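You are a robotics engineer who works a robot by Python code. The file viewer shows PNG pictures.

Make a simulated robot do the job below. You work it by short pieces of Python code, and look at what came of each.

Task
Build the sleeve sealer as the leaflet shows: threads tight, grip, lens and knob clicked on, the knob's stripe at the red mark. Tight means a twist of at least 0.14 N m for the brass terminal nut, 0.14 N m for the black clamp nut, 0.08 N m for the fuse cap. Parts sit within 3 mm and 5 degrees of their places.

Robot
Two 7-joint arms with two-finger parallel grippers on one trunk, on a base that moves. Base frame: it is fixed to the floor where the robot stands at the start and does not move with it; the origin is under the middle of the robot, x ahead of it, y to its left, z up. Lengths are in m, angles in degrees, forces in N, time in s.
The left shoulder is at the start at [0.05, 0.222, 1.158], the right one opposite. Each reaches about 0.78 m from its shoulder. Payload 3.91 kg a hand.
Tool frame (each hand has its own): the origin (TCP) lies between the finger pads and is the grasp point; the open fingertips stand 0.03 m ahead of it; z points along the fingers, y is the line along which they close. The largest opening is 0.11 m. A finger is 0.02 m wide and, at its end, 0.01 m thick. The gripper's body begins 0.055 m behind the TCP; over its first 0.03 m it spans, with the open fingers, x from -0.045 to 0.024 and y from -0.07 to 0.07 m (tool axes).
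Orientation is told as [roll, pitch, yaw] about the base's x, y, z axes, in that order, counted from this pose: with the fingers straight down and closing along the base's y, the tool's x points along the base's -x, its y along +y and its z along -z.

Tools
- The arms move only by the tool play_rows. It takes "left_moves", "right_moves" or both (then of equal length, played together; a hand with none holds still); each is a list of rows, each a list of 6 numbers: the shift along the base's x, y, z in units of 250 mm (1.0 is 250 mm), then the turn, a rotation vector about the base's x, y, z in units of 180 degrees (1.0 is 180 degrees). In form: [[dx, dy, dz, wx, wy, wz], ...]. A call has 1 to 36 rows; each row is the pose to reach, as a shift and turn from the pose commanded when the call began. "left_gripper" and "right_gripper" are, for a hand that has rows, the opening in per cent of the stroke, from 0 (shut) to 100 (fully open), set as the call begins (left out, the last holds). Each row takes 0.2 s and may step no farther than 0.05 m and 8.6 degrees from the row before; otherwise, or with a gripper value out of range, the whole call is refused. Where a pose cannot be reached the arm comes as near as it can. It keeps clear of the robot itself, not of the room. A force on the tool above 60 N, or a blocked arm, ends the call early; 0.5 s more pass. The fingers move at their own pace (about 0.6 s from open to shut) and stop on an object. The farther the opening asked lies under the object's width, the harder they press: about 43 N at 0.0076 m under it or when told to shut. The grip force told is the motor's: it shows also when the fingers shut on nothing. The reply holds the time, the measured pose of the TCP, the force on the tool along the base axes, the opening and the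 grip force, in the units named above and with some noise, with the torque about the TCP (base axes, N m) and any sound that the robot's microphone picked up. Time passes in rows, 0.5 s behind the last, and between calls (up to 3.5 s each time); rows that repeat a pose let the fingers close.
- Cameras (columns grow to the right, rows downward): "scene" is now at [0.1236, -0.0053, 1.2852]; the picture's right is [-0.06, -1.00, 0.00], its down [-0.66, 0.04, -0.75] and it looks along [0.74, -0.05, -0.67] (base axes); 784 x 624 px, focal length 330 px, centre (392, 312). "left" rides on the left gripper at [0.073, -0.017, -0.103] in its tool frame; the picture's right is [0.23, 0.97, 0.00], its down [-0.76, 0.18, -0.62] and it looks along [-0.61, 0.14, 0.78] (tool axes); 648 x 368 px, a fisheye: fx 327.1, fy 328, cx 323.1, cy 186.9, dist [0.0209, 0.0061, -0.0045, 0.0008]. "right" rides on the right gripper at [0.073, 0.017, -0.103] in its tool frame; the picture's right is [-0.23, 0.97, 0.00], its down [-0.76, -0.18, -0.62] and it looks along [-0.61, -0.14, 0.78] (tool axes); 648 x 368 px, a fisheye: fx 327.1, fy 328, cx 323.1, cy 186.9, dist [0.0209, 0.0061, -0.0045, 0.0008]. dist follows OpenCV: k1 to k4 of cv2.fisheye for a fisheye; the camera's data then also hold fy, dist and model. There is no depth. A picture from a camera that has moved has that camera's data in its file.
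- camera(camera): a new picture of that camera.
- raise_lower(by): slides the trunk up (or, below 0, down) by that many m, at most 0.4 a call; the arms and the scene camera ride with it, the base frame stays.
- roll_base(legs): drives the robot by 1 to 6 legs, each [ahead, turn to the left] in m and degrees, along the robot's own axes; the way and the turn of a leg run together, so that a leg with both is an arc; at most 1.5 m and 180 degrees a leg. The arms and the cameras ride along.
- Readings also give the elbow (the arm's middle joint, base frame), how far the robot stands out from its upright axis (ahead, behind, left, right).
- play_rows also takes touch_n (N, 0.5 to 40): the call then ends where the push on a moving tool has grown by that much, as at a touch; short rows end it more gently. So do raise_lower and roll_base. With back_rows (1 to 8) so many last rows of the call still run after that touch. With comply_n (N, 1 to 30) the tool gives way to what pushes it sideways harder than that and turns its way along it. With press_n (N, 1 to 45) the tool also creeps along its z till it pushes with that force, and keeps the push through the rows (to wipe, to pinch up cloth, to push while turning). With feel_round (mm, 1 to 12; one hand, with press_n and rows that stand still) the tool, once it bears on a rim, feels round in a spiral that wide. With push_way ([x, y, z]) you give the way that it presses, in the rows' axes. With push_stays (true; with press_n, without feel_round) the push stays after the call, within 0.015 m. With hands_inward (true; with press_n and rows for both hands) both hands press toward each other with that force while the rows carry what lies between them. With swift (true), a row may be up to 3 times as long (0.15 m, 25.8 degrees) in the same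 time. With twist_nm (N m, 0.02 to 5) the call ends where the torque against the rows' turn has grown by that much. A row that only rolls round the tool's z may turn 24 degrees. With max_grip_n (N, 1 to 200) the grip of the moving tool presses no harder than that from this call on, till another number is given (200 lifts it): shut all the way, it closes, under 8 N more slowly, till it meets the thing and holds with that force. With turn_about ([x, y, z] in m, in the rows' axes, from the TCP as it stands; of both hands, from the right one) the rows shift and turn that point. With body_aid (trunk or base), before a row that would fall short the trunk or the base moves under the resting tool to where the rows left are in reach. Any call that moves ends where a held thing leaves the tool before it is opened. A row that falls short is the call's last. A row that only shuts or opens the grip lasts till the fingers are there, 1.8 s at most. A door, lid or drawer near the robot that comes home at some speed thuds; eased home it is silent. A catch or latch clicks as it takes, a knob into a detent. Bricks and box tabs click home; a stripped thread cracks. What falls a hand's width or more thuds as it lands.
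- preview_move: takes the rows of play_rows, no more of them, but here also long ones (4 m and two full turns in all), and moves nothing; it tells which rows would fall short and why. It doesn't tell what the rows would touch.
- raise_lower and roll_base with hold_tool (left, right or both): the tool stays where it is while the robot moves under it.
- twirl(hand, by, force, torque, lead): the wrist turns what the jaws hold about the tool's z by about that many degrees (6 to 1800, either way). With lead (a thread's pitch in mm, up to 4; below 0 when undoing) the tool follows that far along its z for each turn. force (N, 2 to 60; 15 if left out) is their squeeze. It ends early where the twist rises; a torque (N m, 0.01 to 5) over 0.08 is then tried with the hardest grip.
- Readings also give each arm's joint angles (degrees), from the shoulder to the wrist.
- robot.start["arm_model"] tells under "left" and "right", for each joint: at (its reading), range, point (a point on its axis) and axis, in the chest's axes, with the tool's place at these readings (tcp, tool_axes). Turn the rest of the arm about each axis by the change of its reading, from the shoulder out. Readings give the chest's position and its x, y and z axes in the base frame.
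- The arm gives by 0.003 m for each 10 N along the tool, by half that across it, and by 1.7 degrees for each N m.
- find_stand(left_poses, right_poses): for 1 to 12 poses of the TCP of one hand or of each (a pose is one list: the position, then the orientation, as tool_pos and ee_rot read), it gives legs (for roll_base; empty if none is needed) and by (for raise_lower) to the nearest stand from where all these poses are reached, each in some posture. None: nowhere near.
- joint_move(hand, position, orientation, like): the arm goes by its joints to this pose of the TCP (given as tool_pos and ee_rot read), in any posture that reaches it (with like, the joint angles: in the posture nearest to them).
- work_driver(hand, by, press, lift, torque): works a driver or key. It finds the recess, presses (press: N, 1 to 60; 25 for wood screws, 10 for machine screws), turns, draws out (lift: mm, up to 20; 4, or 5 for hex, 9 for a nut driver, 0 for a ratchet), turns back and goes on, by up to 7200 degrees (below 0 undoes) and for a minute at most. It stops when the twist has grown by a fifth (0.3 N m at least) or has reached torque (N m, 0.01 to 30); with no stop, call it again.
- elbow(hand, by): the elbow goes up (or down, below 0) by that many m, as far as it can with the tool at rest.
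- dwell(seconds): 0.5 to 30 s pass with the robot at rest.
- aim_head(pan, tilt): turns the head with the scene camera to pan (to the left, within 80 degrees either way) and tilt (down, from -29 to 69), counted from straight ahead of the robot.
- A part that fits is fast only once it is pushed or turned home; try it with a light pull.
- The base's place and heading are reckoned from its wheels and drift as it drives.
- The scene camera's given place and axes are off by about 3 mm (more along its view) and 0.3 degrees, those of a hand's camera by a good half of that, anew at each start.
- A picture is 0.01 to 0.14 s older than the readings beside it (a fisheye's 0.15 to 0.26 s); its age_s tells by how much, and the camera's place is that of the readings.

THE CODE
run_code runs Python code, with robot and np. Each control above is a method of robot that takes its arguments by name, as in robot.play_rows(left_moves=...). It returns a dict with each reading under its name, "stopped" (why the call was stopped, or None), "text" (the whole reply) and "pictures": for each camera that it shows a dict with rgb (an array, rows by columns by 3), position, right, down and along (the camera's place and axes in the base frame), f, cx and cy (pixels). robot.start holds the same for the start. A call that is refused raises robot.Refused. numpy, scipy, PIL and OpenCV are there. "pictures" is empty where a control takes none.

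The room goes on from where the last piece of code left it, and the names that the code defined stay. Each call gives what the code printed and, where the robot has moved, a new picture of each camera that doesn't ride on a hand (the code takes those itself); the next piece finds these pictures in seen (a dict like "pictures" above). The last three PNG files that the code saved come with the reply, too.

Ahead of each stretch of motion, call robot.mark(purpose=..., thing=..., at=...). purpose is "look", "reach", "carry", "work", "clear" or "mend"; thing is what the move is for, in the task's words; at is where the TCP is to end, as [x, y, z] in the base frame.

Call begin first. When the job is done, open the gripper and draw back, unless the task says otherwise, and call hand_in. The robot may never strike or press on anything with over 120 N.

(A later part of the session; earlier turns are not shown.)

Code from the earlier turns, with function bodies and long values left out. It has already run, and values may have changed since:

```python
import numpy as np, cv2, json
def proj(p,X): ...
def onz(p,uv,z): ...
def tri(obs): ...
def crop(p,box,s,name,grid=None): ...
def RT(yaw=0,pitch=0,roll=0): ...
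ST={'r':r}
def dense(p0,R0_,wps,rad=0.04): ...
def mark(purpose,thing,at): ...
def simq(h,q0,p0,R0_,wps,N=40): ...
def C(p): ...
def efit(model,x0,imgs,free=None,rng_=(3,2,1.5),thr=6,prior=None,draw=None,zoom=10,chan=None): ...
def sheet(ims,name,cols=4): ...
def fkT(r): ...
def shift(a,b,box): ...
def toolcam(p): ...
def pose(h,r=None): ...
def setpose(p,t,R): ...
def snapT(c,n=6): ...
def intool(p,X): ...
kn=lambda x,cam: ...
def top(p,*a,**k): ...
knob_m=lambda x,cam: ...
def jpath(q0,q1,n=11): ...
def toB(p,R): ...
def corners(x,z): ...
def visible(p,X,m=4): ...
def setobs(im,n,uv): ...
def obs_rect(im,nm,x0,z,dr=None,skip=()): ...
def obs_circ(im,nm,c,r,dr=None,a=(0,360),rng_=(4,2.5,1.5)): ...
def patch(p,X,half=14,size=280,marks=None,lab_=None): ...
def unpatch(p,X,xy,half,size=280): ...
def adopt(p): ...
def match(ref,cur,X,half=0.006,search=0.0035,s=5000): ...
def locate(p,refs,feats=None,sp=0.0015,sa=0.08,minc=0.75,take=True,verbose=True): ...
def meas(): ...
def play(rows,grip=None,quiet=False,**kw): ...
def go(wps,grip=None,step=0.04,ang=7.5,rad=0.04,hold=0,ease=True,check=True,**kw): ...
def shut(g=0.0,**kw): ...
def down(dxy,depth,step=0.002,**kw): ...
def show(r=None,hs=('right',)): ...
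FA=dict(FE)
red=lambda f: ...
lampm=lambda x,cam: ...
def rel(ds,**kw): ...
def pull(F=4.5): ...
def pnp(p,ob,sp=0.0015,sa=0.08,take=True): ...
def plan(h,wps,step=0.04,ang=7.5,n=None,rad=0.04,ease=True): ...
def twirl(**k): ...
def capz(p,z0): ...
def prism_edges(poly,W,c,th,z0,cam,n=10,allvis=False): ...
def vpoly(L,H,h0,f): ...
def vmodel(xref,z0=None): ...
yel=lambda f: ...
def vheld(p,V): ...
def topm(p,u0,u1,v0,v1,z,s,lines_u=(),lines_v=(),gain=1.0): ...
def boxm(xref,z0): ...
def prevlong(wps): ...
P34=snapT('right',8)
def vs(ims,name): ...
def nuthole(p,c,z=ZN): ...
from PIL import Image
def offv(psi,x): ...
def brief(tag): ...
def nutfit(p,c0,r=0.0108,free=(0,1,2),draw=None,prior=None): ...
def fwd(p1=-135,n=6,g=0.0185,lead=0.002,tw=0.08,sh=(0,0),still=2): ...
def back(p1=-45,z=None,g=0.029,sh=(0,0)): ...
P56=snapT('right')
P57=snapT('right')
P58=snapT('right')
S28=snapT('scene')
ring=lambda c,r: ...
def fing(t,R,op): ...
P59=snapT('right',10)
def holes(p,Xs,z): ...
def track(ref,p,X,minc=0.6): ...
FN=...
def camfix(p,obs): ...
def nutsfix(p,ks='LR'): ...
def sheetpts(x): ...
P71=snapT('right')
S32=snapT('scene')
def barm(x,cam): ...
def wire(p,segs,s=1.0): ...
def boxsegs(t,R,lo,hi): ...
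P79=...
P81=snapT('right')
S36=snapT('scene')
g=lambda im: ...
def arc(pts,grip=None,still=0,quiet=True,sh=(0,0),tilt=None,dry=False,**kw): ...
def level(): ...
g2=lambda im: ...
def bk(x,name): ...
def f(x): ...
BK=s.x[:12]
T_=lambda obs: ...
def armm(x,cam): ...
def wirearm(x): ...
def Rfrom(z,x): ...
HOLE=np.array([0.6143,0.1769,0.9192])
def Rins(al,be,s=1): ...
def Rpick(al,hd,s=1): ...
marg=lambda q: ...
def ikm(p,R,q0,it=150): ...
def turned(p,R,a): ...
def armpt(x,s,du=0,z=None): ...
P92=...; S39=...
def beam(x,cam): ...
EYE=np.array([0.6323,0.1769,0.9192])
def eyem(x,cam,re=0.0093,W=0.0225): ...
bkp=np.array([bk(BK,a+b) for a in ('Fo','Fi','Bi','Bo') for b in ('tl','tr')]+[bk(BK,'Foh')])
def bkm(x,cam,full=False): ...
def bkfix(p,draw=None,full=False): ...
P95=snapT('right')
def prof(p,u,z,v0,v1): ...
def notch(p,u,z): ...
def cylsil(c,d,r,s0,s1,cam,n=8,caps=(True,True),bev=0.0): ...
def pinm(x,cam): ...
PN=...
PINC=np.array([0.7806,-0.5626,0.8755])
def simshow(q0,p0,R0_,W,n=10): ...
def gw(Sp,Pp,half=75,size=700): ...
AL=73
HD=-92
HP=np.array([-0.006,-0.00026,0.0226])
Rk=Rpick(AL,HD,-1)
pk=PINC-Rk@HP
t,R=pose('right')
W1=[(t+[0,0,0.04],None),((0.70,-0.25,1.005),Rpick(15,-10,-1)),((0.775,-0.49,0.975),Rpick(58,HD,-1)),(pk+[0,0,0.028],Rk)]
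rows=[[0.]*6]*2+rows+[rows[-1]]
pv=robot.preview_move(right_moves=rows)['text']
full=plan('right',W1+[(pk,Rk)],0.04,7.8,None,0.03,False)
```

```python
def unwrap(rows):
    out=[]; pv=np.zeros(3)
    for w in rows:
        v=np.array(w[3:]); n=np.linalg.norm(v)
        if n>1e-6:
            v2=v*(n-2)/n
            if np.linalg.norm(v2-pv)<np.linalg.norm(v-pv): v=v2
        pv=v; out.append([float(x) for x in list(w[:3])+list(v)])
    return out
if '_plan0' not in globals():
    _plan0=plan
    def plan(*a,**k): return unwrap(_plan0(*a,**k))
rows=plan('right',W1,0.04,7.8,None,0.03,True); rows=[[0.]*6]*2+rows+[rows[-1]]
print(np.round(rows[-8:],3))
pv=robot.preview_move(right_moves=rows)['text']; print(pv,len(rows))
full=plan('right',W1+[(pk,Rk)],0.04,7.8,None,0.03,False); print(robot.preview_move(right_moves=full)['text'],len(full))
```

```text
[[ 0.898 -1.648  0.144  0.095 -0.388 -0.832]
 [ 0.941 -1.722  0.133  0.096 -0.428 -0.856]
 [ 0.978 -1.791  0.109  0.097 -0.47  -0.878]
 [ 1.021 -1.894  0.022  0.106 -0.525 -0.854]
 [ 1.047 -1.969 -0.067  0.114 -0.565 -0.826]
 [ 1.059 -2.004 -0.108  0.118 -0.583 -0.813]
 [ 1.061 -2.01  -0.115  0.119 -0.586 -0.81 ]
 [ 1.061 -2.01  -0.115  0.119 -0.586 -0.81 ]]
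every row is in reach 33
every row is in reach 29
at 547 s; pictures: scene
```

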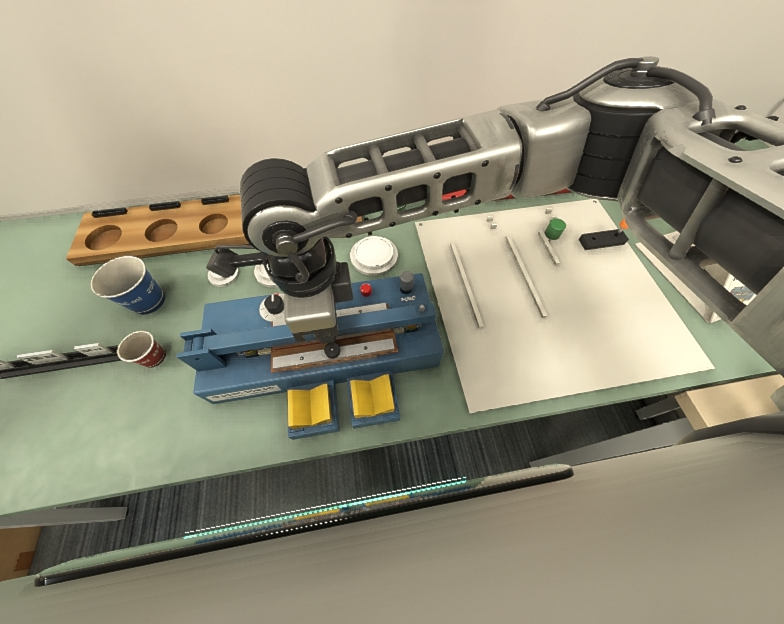

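```python
mark('reach','hinge pin',pk+[0,0,0.028])
r=play(rows,0.034)
P96=snapT('right'); S44=snapT('scene',10); L21=snapT('left',10)
print(ST['r']['right_elbow'])
mk=pinm(PN,C(P96)['position'])[0]
Image.fromarray(P96['rgb']).resize((1296,736),Image.LANCZOS).save('a.png')
bkfix(S44); bkfix(L21); print(notch(S44,0.632,0.9284)*1000,notch(L21,0.632,0.9284)*1000)
sheet([patch(P96,PINC-[0,0,0.015],50,600,marks=mk),g2(patch(S44,EYE,36,600))],'c.png',2)
```

```text
t 553.6 T [ 780.7 -544.5  915.1] ypr [ 88.3 -72.9   0.4] rd [ 0.3 -1.  -0.2] F [-0.   0.3 -0.3] M [0.026 0.025 0.   ] open 0.0342 grip 0.1 q [72, 40, -115, 62, -145, 98, 134]
[0.6521, -0.2975, 1.1497]
scene bracket seen at [0.43 0.97 0.  ] (92, 0.18)
left bracket seen at [-0.09 -0.26  0.  ] (88, 0.17)
169.4369238467204 169.50855138878214
at 554 s; pictures: scene, a.png, c.png
```

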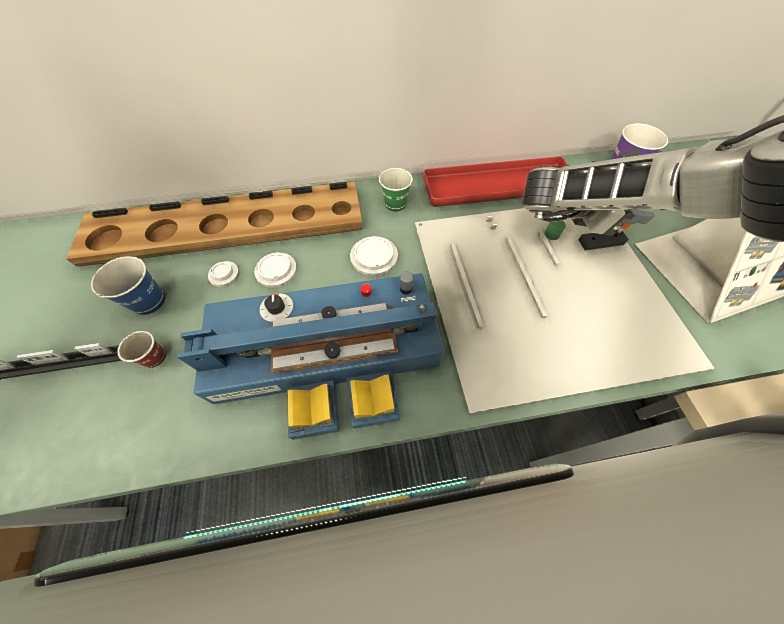

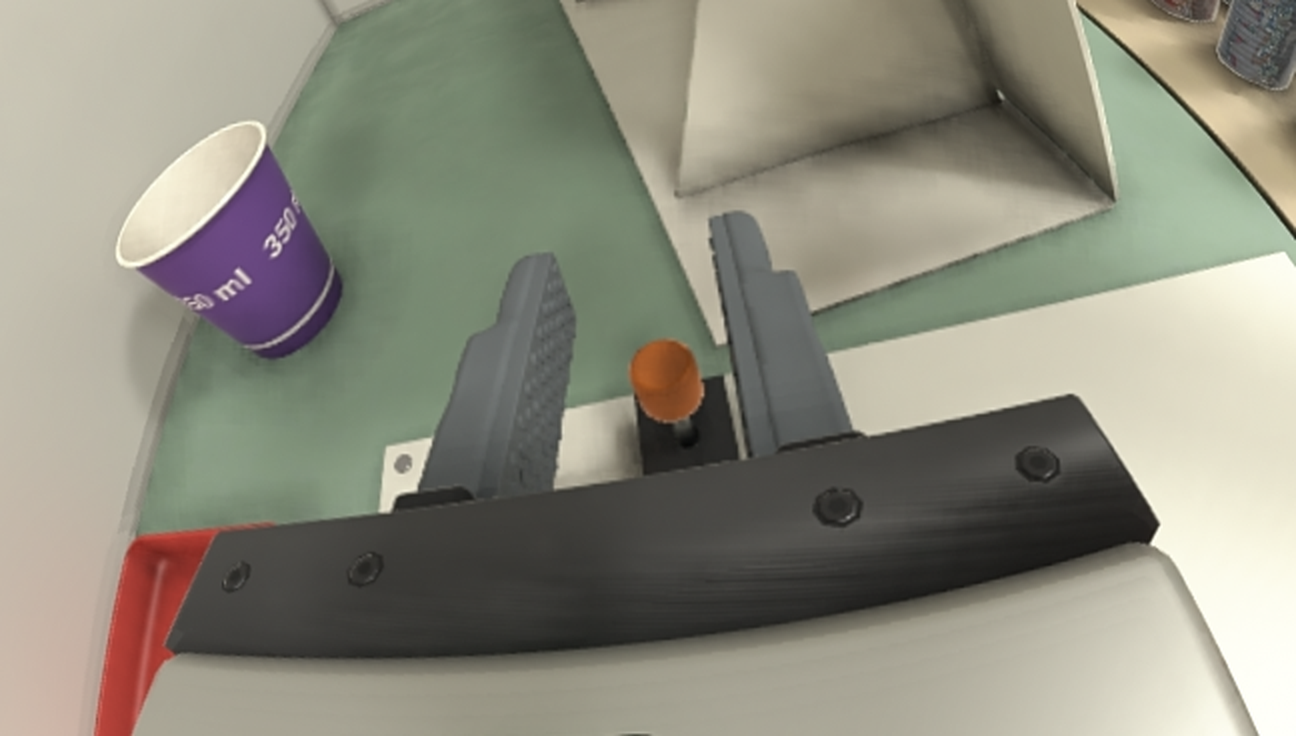

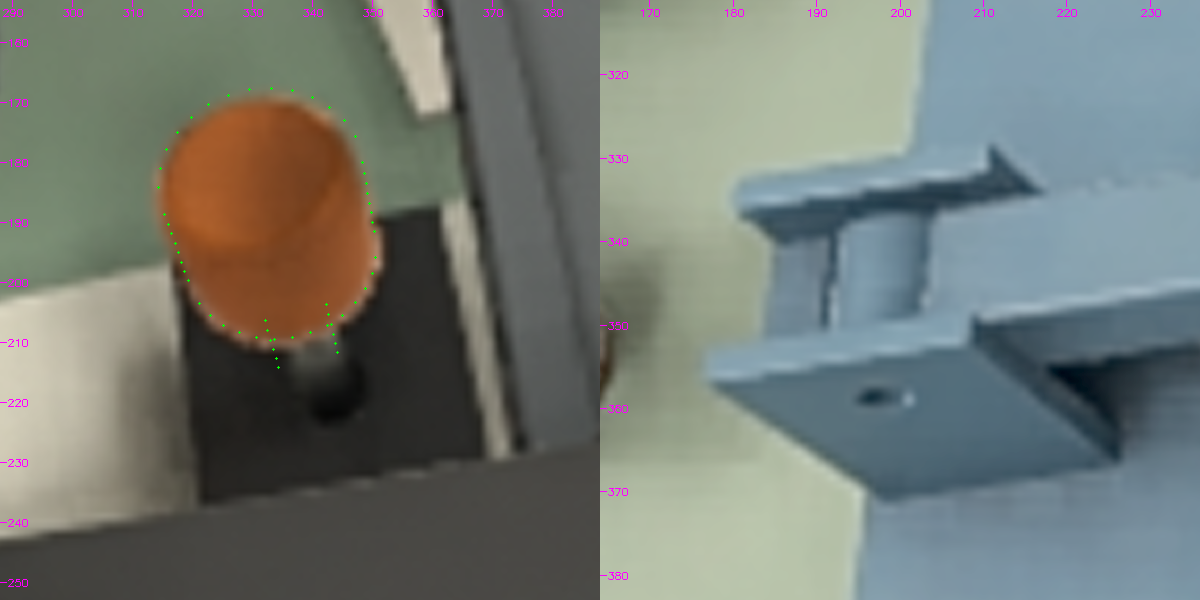

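```python
pts={'hole':np.array([0.78135,-0.56347,0.8421]),'matfr':np.array(FA['matfr'])}
cb,res=T_([(P56,(561,204.5)),(P57,(576,224.3)),(P71,(588.3,252.5)),(P34,(567.7,219.7))]); print('block front right',cb*1000,res)
mb,res=T_([(S32,(619,175)),(S44,(596.5,199.5))]); print(mb)
sheet([patch(P96,X,14,350,marks=[X]) for X in (pts['hole'],pts['matfr'],cb)]+[patch(P79,pts['matfr'],14,350,marks=[pts['matfr']])],'a.png',4)
```

```text
block front right [ 767.07847112 -583.6124328   841.24022767] [array([-0.3, -0.1]), array([0.3, 0.2]), array([-0.4,  0.1]), array([ 0.5, -0.1])]
[ 0.88639329 -0.58746726  0.83143259]
at 554 s; pictures: a.png
```

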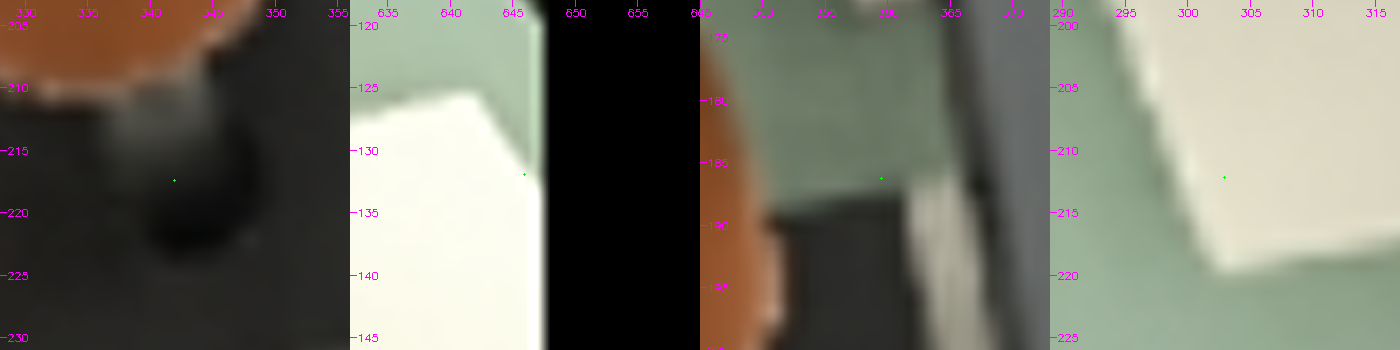

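```python
mf2=onz(C(P79),(302.3,220),0.8245); print(mf2)
pnp(P96,[(cb,(361.3,187.5)),(pts['hole'],(343,217.7)),(mf2,(642.2,125.2))],sp=0.0012,sa=0.12)
def headm(x,cam):
    d=np.array([x[3],x[4],-1.0]); return cylsil(np.array(x[:3]),d/np.linalg.norm(d),x[5],-x[6]/2,x[6]/2,cam)
x0=np.array([*PINC,0.02,-0.03,0.0088,0.014]); dr=[]
xh,info=efit(headm,x0,[P96],free=[0,1,5],draw=dr,zoom=8); print(np.round(xh*[1000,1000,1000,57.3,57.3,1000,1000],2),info)
t,R=pose('right'); d=xh[:3]-R@HP-t; print(d*1000)
mark('reach','hinge pin',t+d)
r=rel([d*k for k in (0.35,0.7,0.93,1,1)])
P97=snapT('right'); pnp(P97,[(cb,proj(C(P97),cb)),(pts['hole'],proj(C(P97),pts['hole']))],take=False); dr2=[]
xh2,info=efit(headm,xh,[P97],free=[0,1,5],draw=dr2,zoom=8); print(np.round(xh2*[1000,1000,1000,57.3,57.3,1000,1000],2),info,intool(P97,xh2[:3])*1000)
vs([cv2.resize(P97['rgb'],None,fx=1.7,fy=1.7),np.hstack([dr[0],dr2[0],patch(P97,PINC,45,390,marks=[cb,pts['hole']])])],'a.png')
```

```text
[ 0.50060866 -0.59201024  0.8245    ]
pnp shift [0.54 0.37 1.33] res [1.2 0.2 0.2]
[ 781.39 -562.13  875.5     1.15   -1.72    8.58   14.  ] (42, 0.27)
[  0.70171974   1.91461248 -28.58934694]
t 554.9 T [ 781.6 -542.3  887.6] ypr [ 88.3 -72.8   0.6] rd [-0.8 -0.5 -0.8] F [ 0.4  0.4 -0.1] M [ 0.003 -0.031  0.06 ] open 0.0342 grip 0.0 q [68, 36, -115, 55, -145, 94, 135]
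pnp shift [0. 0. 0.] res [0. 0.]
[ 781.67 -561.63  875.5     1.15   -1.72    8.63   14.  ] (43, 0.2) [-5.83222933 -0.84523201 22.00948967]
at 555 s; pictures: scene, a.png
```

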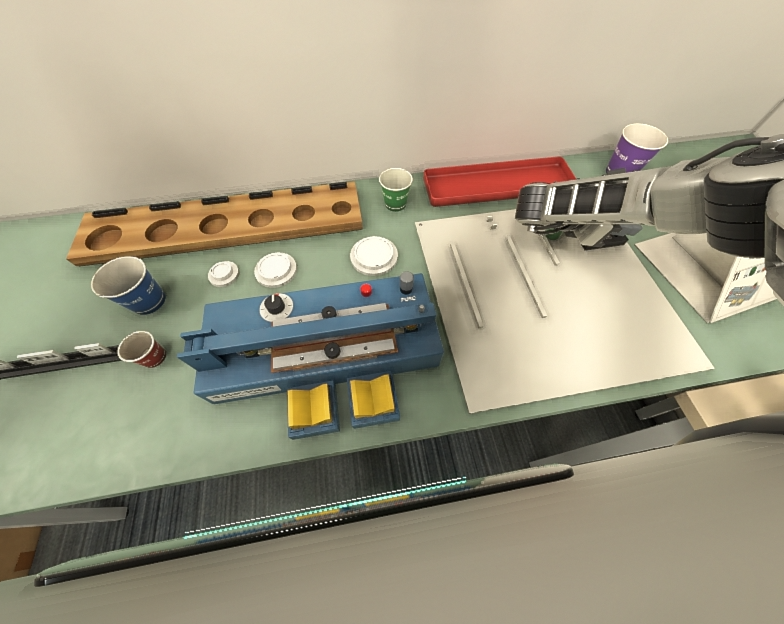

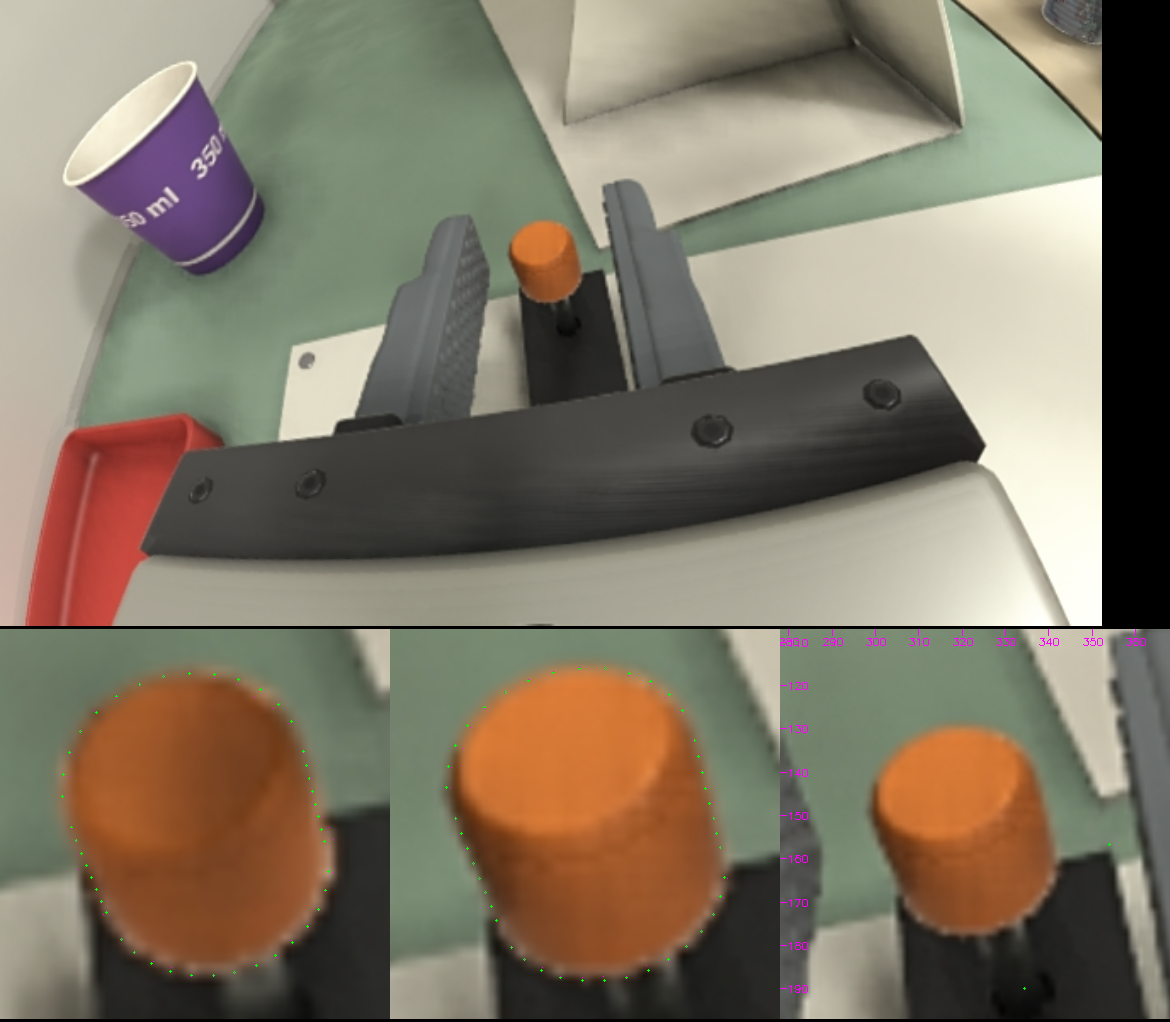

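```python
r=shut(0.0)
P98=snapT('right'); dr2=[]
xh3,info=efit(headm,xh2,[P98],free=[0,1],draw=dr2,zoom=8); print(np.round(xh3*[1000,1000,1000,57.3,57.3,1000,1000],2),info,intool(P98,xh3[:3])*1000)
sheet([g2(patch(P97,PINC-[0,0,0.01],50,600)),g2(patch(P98,PINC-[0,0,0.01],50,600))],'a.png',2)
t,R=pose('right')
for be in (33,37):
    Ri=Rins(AL,be,-1); pin_=HOLE-[0.007,0,0]-Ri@HP; pre=pin_+[-0.048,0,0]
    W2=[(t+[0,0,0.04],None),((0.745,-0.41,1.0),Rpick(25,-20,-1)),((0.66,-0.17,1.025),RT(-95)),((0.572,0.06,0.995),RT(-25,10,15)),(pre+[-0.004,-0.004,0.012],Ri),(pre,Ri)]
    rows=plan('right',W2+[(pin_,Ri)],0.06,11,None,0.03,False); print(be,len(rows),robot.preview_move(right_moves=rows)['text'])
```

```text
t 555.5 T [ 781.5 -542.3  887.4] ypr [ 88.6 -72.8   0.9] rd [-0.7 -0.5 -0.6] Fm [-0.3  0.2  0.2] M [ 0.021 -0.046  0.03 ] open 0.0164 grip 43.7 q [68, 36, -115, 55, -145, 94, 135]
[ 780.79 -562.56  875.5     1.15   -1.72    8.63   14.  ] (15, 0.13) [-5.40002185 -0.16814788 22.88418208]
33 29 every row is in reach
37 29 every row is in reach
at 556 s; pictures: scene, a.png
```

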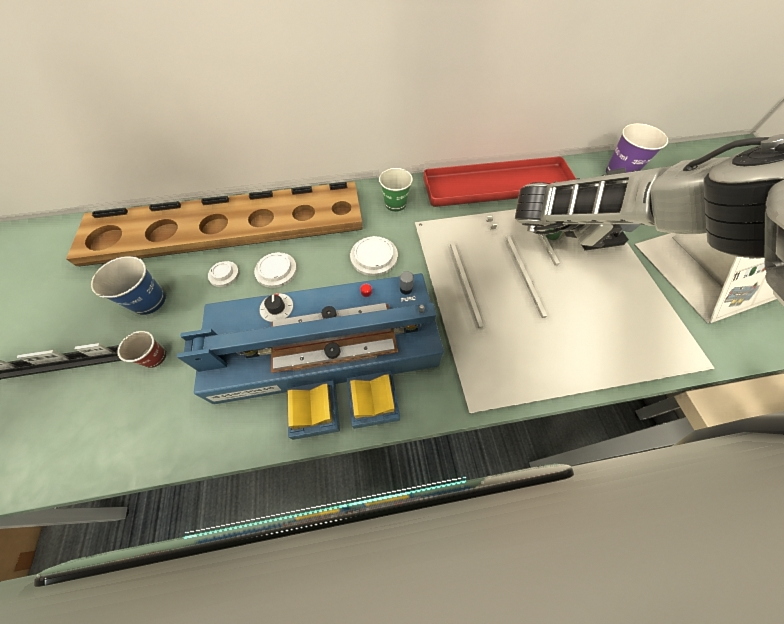

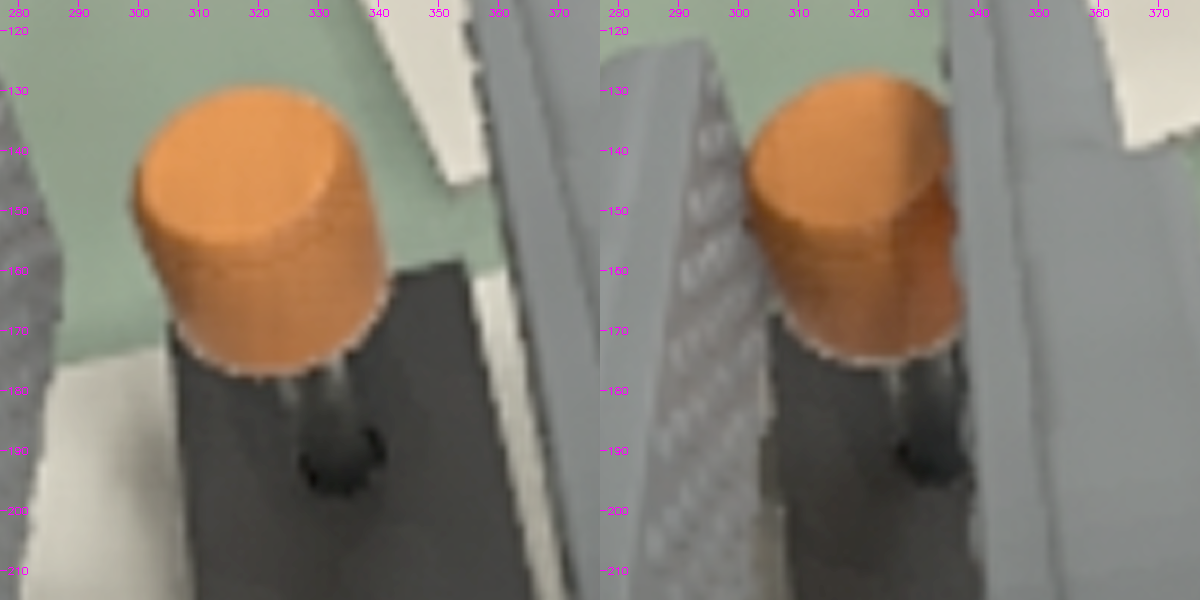

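```python
HP=np.array([-0.0055,-0.00026,0.0228]); AL2=71.5; BE=34
DP=np.array([-np.sin(np.radians(AL2)),0,np.cos(np.radians(AL2))])
t,R=pose('right'); Ri=Rins(AL2,BE,-1); pin_=HOLE-[0.007,0,0]-Ri@HP; pre=pin_+[-0.054,0,0]
W2=[(t+[0,0,0.05],None),((0.745,-0.41,1.0),Rpick(25,-20,-1)),((0.66,-0.17,1.025),RT(-95)),((0.570,0.06,0.995),RT(-25,10,15)),(pre+[-0.004,-0.006,0.014],Ri),(pre,Ri)]
rows=plan('right',W2,0.05,10.5,None,0.022,True)
rows=[[0,0,0.008/0.25,0,0,0]]+rows+[rows[-1]]*2
print(len(rows),np.round(np.array(rows[:4])[:,:3]*250,1)); pv=robot.preview_move(right_moves=rows)['text']; print(pv)
# clearance of the pin's tip and the hand over the sealer
X,Rs=dense(t,R,W2,0.022)
for i in range(400,len(X),100):
    M=Rs[i].as_matrix(); pts_=X[i]+np.array([HP+DP*0.05,(0,0,0.03),(0.024,0.07,-0.055),(0.024,-0.07,-0.055),(-0.024,0.07,-0.055),(-0.024,-0.07,-0.055),(0.095,0.017,-0.1)])@M.T
    print(X[i].round(3),'tip',pts_[0].round(3),'lowest',pts_[pts_[:,2].argmin()].round(3),'cam',pts_[-1].round(3))
```

```text
35 [[  0.    0.    8. ]
 [  0.    0.   24.6]
 [ -4.9   9.2  53. ]
 [-12.   22.6  61.7]]
every row is in reach
[ 0.78  -0.537  0.934] tip [ 0.779 -0.559  0.872] lowest [ 0.779 -0.559  0.872] cam [ 0.766 -0.469  1.055]
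[ 0.772 -0.509  0.953] tip [ 0.768 -0.519  0.888] lowest [ 0.768 -0.519  0.888] cam [ 0.758 -0.469  1.085]
[ 0.763 -0.476  0.969] tip [ 0.753 -0.476  0.904] lowest [ 0.753 -0.476  0.904] cam [ 0.758 -0.464  1.107]
[ 0.754 -0.443  0.984] tip [ 0.735 -0.436  0.922] lowest [ 0.735 -0.436  0.922] cam [ 0.766 -0.456  1.122]
[ 0.745 -0.41   0.998] tip [ 0.715 -0.399  0.941] lowest [ 0.715 -0.399  0.941] cam [ 0.78  -0.441  1.129]
[ 0.724 -0.35   1.006] tip [ 0.687 -0.358  0.952] lowest [ 0.687 -0.358  0.952] cam [ 0.78  -0.351  1.133]
[ 0.702 -0.29   1.012] tip [ 0.669 -0.318  0.964] lowest [ 0.669 -0.318  0.964] cam [ 0.765 -0.255  1.132]
[ 0.681 -0.23   1.019] tip [ 0.659 -0.274  0.975] lowest [ 0.659 -0.274  0.975] cam [ 0.732 -0.162  1.128]
[ 0.66  -0.17   1.024] tip [ 0.655 -0.223  0.985] lowest [ 0.655 -0.223  0.985] cam [ 0.685 -0.077  1.124]
[ 0.638 -0.113  1.017] tip [ 0.652 -0.164  0.98 ] lowest [ 0.652 -0.164  0.98 ] cam [ 0.625 -0.017  1.118]
[ 0.615 -0.055  1.01 ] tip [ 0.648 -0.099  0.974] lowest [ 0.648 -0.099  0.974] cam [0.566 0.032 1.107]
[0.592 0.003 1.002] tip [ 0.64 -0.03  0.97] lowest [ 0.64 -0.03  0.97] cam [0.512 0.069 1.094]
[0.57  0.06  0.993] tip [0.628 0.044 0.966] lowest [0.578 0.065 0.965] cam [0.466 0.098 1.076]
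[0.562 0.085 0.984] tip [0.621 0.076 0.958] lowest [0.57  0.093 0.956] cam [0.451 0.108 1.064]
[0.553 0.11  0.972] tip [0.615 0.108 0.949] lowest [0.563 0.121 0.946] cam [0.437 0.118 1.048]
[0.545 0.135 0.961] tip [0.607 0.139 0.941] lowest [0.555 0.148 0.936] cam [0.425 0.128 1.031]
[0.538 0.159 0.949] tip [0.6   0.17  0.932] lowest [0.547 0.175 0.925] cam [0.416 0.137 1.012]
[0.538 0.161 0.946] tip [0.6   0.172 0.93 ] lowest [0.548 0.177 0.923] cam [0.416 0.139 1.009]
[0.539 0.163 0.943] tip [0.601 0.174 0.926] lowest [0.548 0.179 0.919] cam [0.417 0.141 1.006]
[0.54  0.165 0.939] tip [0.602 0.175 0.923] lowest [0.549 0.18  0.916] cam [0.418 0.142 1.002]
[0.541 0.166 0.936] tip [0.603 0.177 0.919] lowest [0.55  0.182 0.912] cam [0.419 0.144 0.999]
at 556 s; pictures: scene
```

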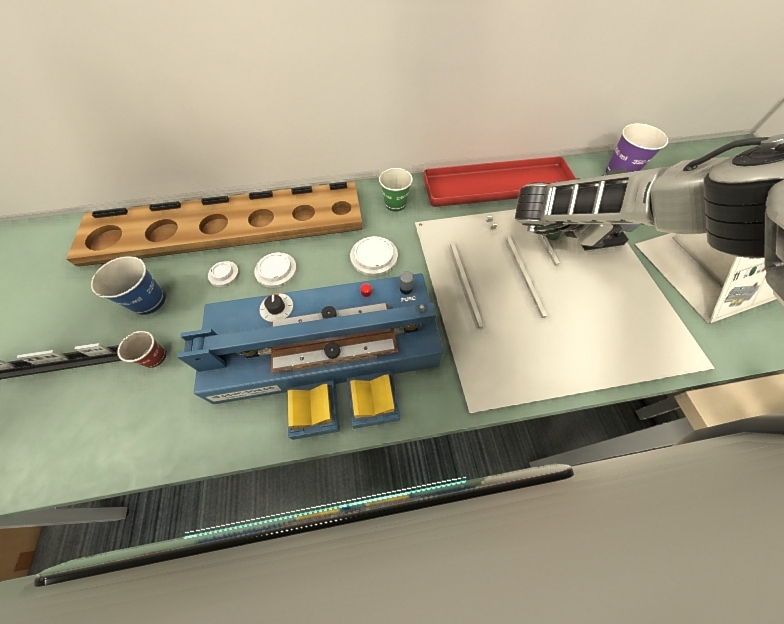

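```python
mark('carry','hinge pin',pre)
r=play(rows,swift=True)
P99=snapT('right',10); S45=snapT('scene',10); L22=snapT('left',10)
t,R=pose('right'); print(ST['r']['right_elbow'])
Image.fromarray(P99['rgb']).resize((1296,736),Image.LANCZOS).save('a.png')
hc=t+R@HP; dd=R@DP; mk=np.vstack([[hc+dd*s for s in np.arange(0.007,0.0505,0.004)],bkp])
sheet([g2(patch(p,HOLE-[0.02,0,0],h_,500,marks=mk)) for p,h_ in ((P99,50),(S45,36),(L22,36))],'c.png',3)
```

```text
t 562.6 T [542.3 165.1 934.5] ypr [-10.6  15.2  35.4] rd [ 0.5 -0.1  0. ] Fm [0.1 0.2 0.1] M [-0.015  0.024  0.   ] open 0.0164 grip 43.3 q [85, -16, -116, 108, -145, 60, -29]
[0.6463, -0.0199, 1.1934]
at 563 s; pictures: scene, a.png, c.png
```

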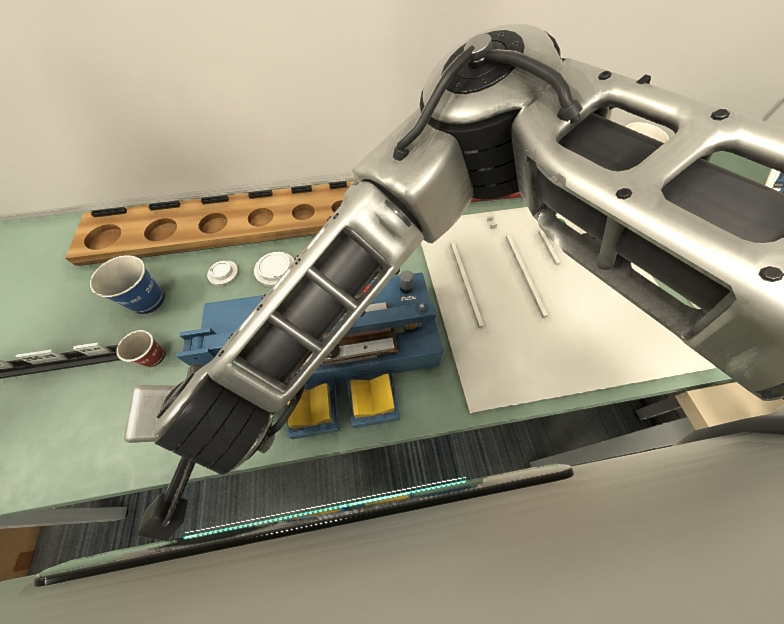

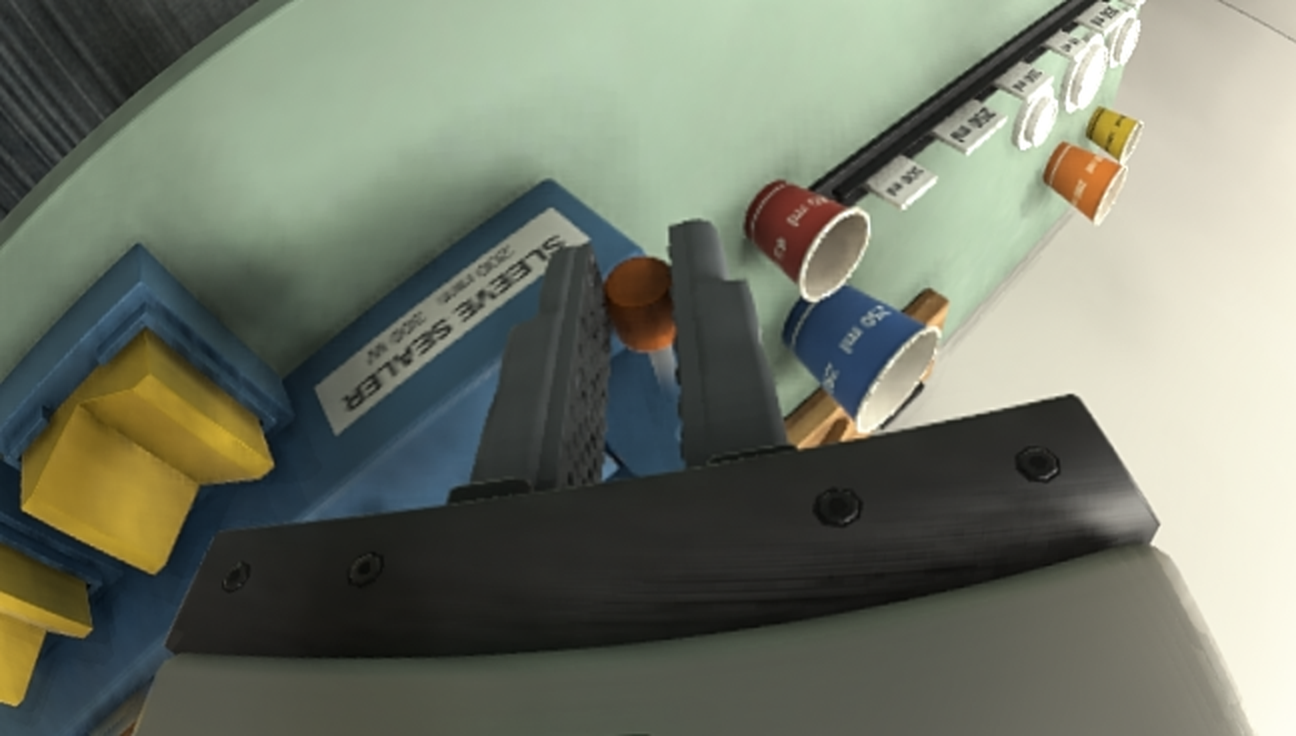

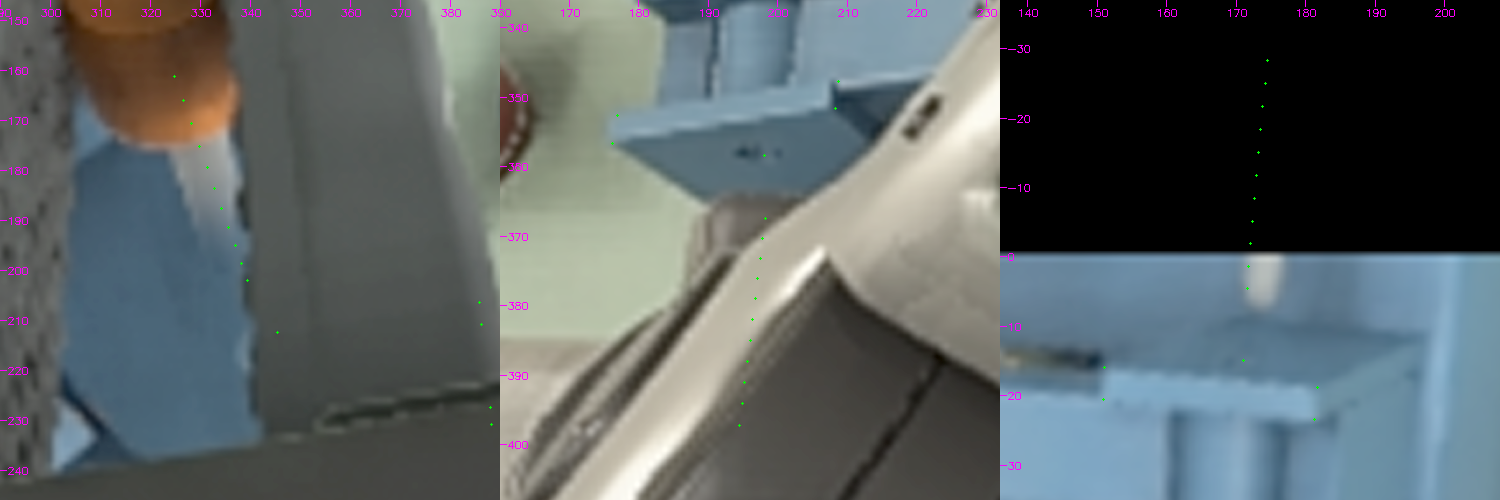

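```python
bsegs=[(bk(BK,a),bk(BK,b)) for a,b in [('Fotl','Fotr'),('Fitl','Fitr'),('Fotl','Fitl'),('Fotr','Fitr'),('Fotl','Fobl'),('Fotr','Fobr'),('Fobl','Fobr'),('Fitr','Fibr')]]
dsegs=[(np.array([0.5834,0.2,0.8804]),np.array([0.5834,0.0,0.8804])),(np.array([0.5834,0.2,0.8804]),np.array([0.5834,0.2,0.8245])),(np.array([0.5834,0.2,0.8245]),np.array([0.5834,0.08,0.8245])),(np.array([0.5834,0.2,0.8804]),np.array([0.7,0.2,0.8804]))]
Q=dict(P99); Q['rgb']=g2(P99['rgb'])
im=wire(Q,bsegs+dsegs,3.5)
for k in ('vb1','vb2','vb3'): cv2.circle(im,tuple(((proj(C(P99),FN[k])+0.5)*3.5).astype(int).tolist()),3,(255,0,0),-1)
Image.fromarray(im[250:1100,0:1450]).save('a.png')
crop(S44,(180,350,340,445),9,'c.png',10);
```

```text
at 563 s; pictures: a.png, c.png
```

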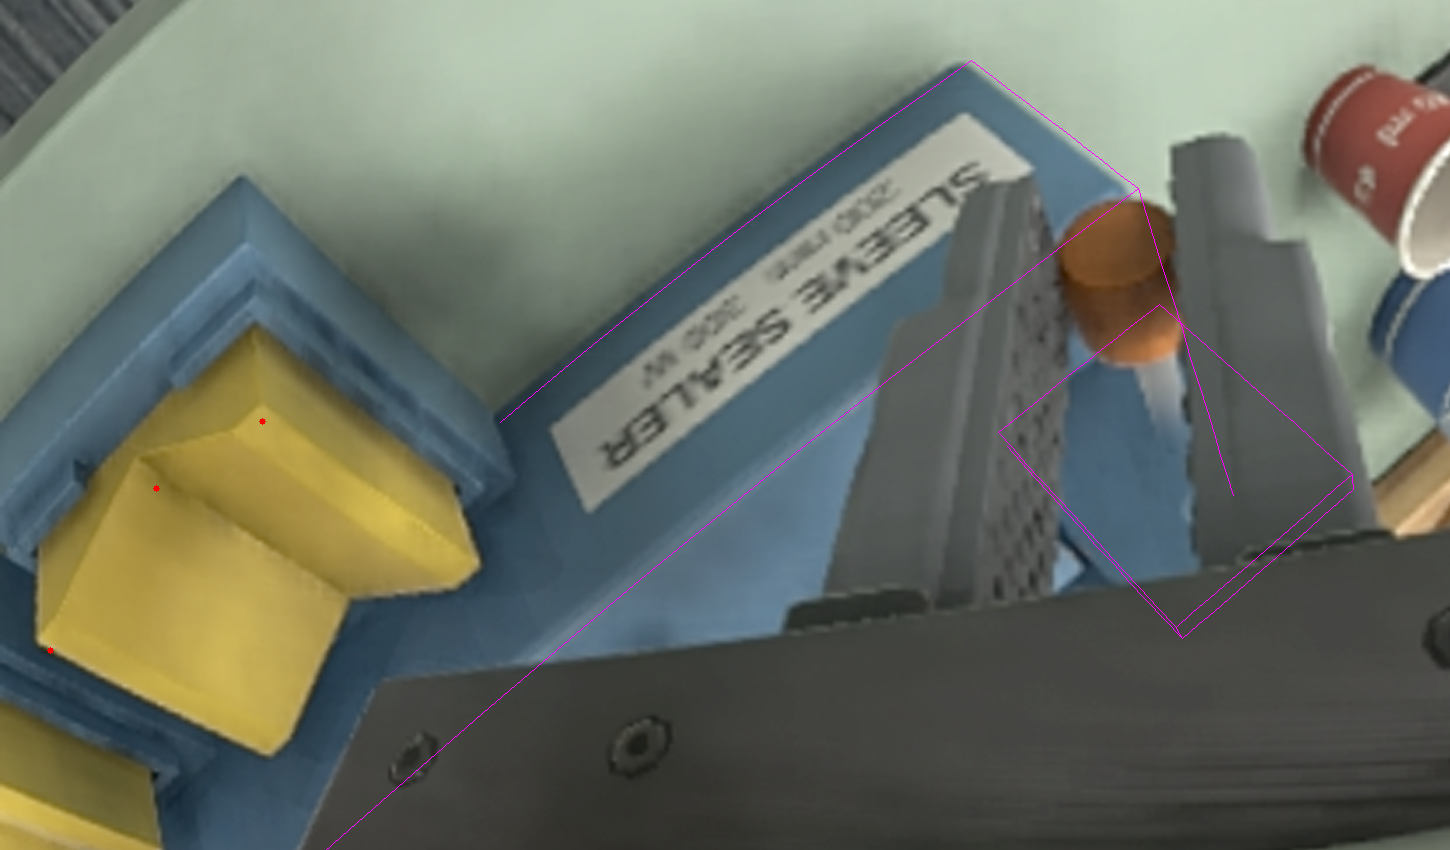

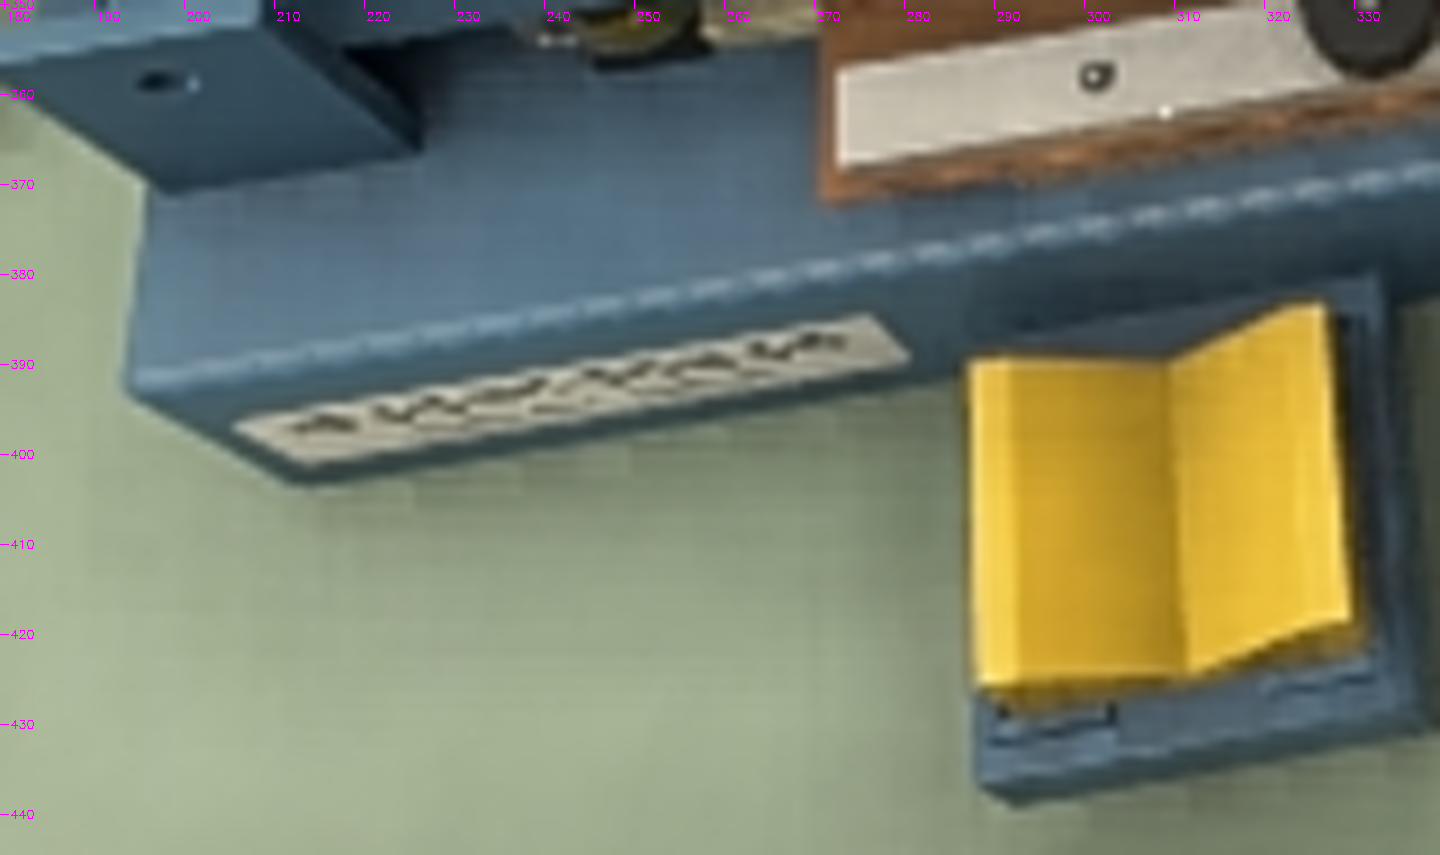

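```python
g99={'lbl':(274.9,102.9),'ltl':(294.1,118.9),'lbr':(156.9,193.8),'ltr':(167.8,217.5),'vbl':(136.6,232.6),'vbr':(76.9,286.9),'vfr':(10.4,253.2),'vfl':(73.8,185.8),'vvb':(98.9,241.8),'vvf':(38.6,201.5)}
g44={'ltl':(205.2,396.7),'lbl':(213.4,401.3),'ltr':(276.3,384.3),'lbr':(280.7,389.3),'vbl':(287.2,389.5),'vbr':(326.6,383.1),'vfr':(329.8,418.2),'vfl':(288.1,425.8),'vvb':(309.3,389.5),'vvf':(311.7,424.6)}
g95={'vbl':(185,16),'vbr':(217.5,98.5),'vfr':(154,120.5),'vfl':(117,46.5),'vvb':(206.5,52),'vvf':(145.5,75.5)}
def pp(p,uv,half=8,size=240,lab=''):
    c=np.round(uv); z=size/(2*half); M=np.array([[z,0,size/2-z*c[0]],[0,z,size/2-z*c[1]]]); im=g2(cv2.warpAffine(p['rgb'],M,(size,size),flags=cv2.INTER_CUBIC))
    cv2.circle(im,tuple((z*(np.array(uv)-c)+size/2).round().astype(int).tolist()),2,(255,0,255),-1); cv2.putText(im,lab,(4,size-6),0,0.5,(0,255,255),1); return im
V3={k:tri([(C(S44),g44[k]),(C(P95),g95[k])])[0] for k in g95}
g59={k:tuple(proj(C(P59),X)) for k,X in V3.items()}
print({k:(v*1000).round(1) for k,v in V3.items()},{k:np.round(v,1) for k,v in g59.items()})
sheet([pp(P99,g99[k],lab=k) for k in g95]+[pp(P95,g95[k],lab=k) for k in g95]+[pp(P59,g59[k],lab=k) for k in g95]+[pp(P99,g99[k],lab=k) for k in ('lbl','ltl','lbr','ltr')],'a.png',6)
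```

```text
{'vbl': array([570.1,  74.4, 866.2]), 'vbr': array([569.7,  18.9, 865.1]), 'vfr': array([519.4,  18.2, 865. ]), 'vfl': array([519.1,  74.4, 866. ]), 'vvb': array([569.1,  46.8, 852. ]), 'vvf': array([518.8,  46.4, 849.2])} {'vbl': array([195.8,  97.6]), 'vbr': array([171.9, 160.2]), 'vfr': array([112.4, 132.1]), 'vfl': array([127.3,  64.5]), 'vvb': array([188.2, 120.9]), 'vvf': array([129.4,  90.5])}
at 563 s; pictures: a.png
```

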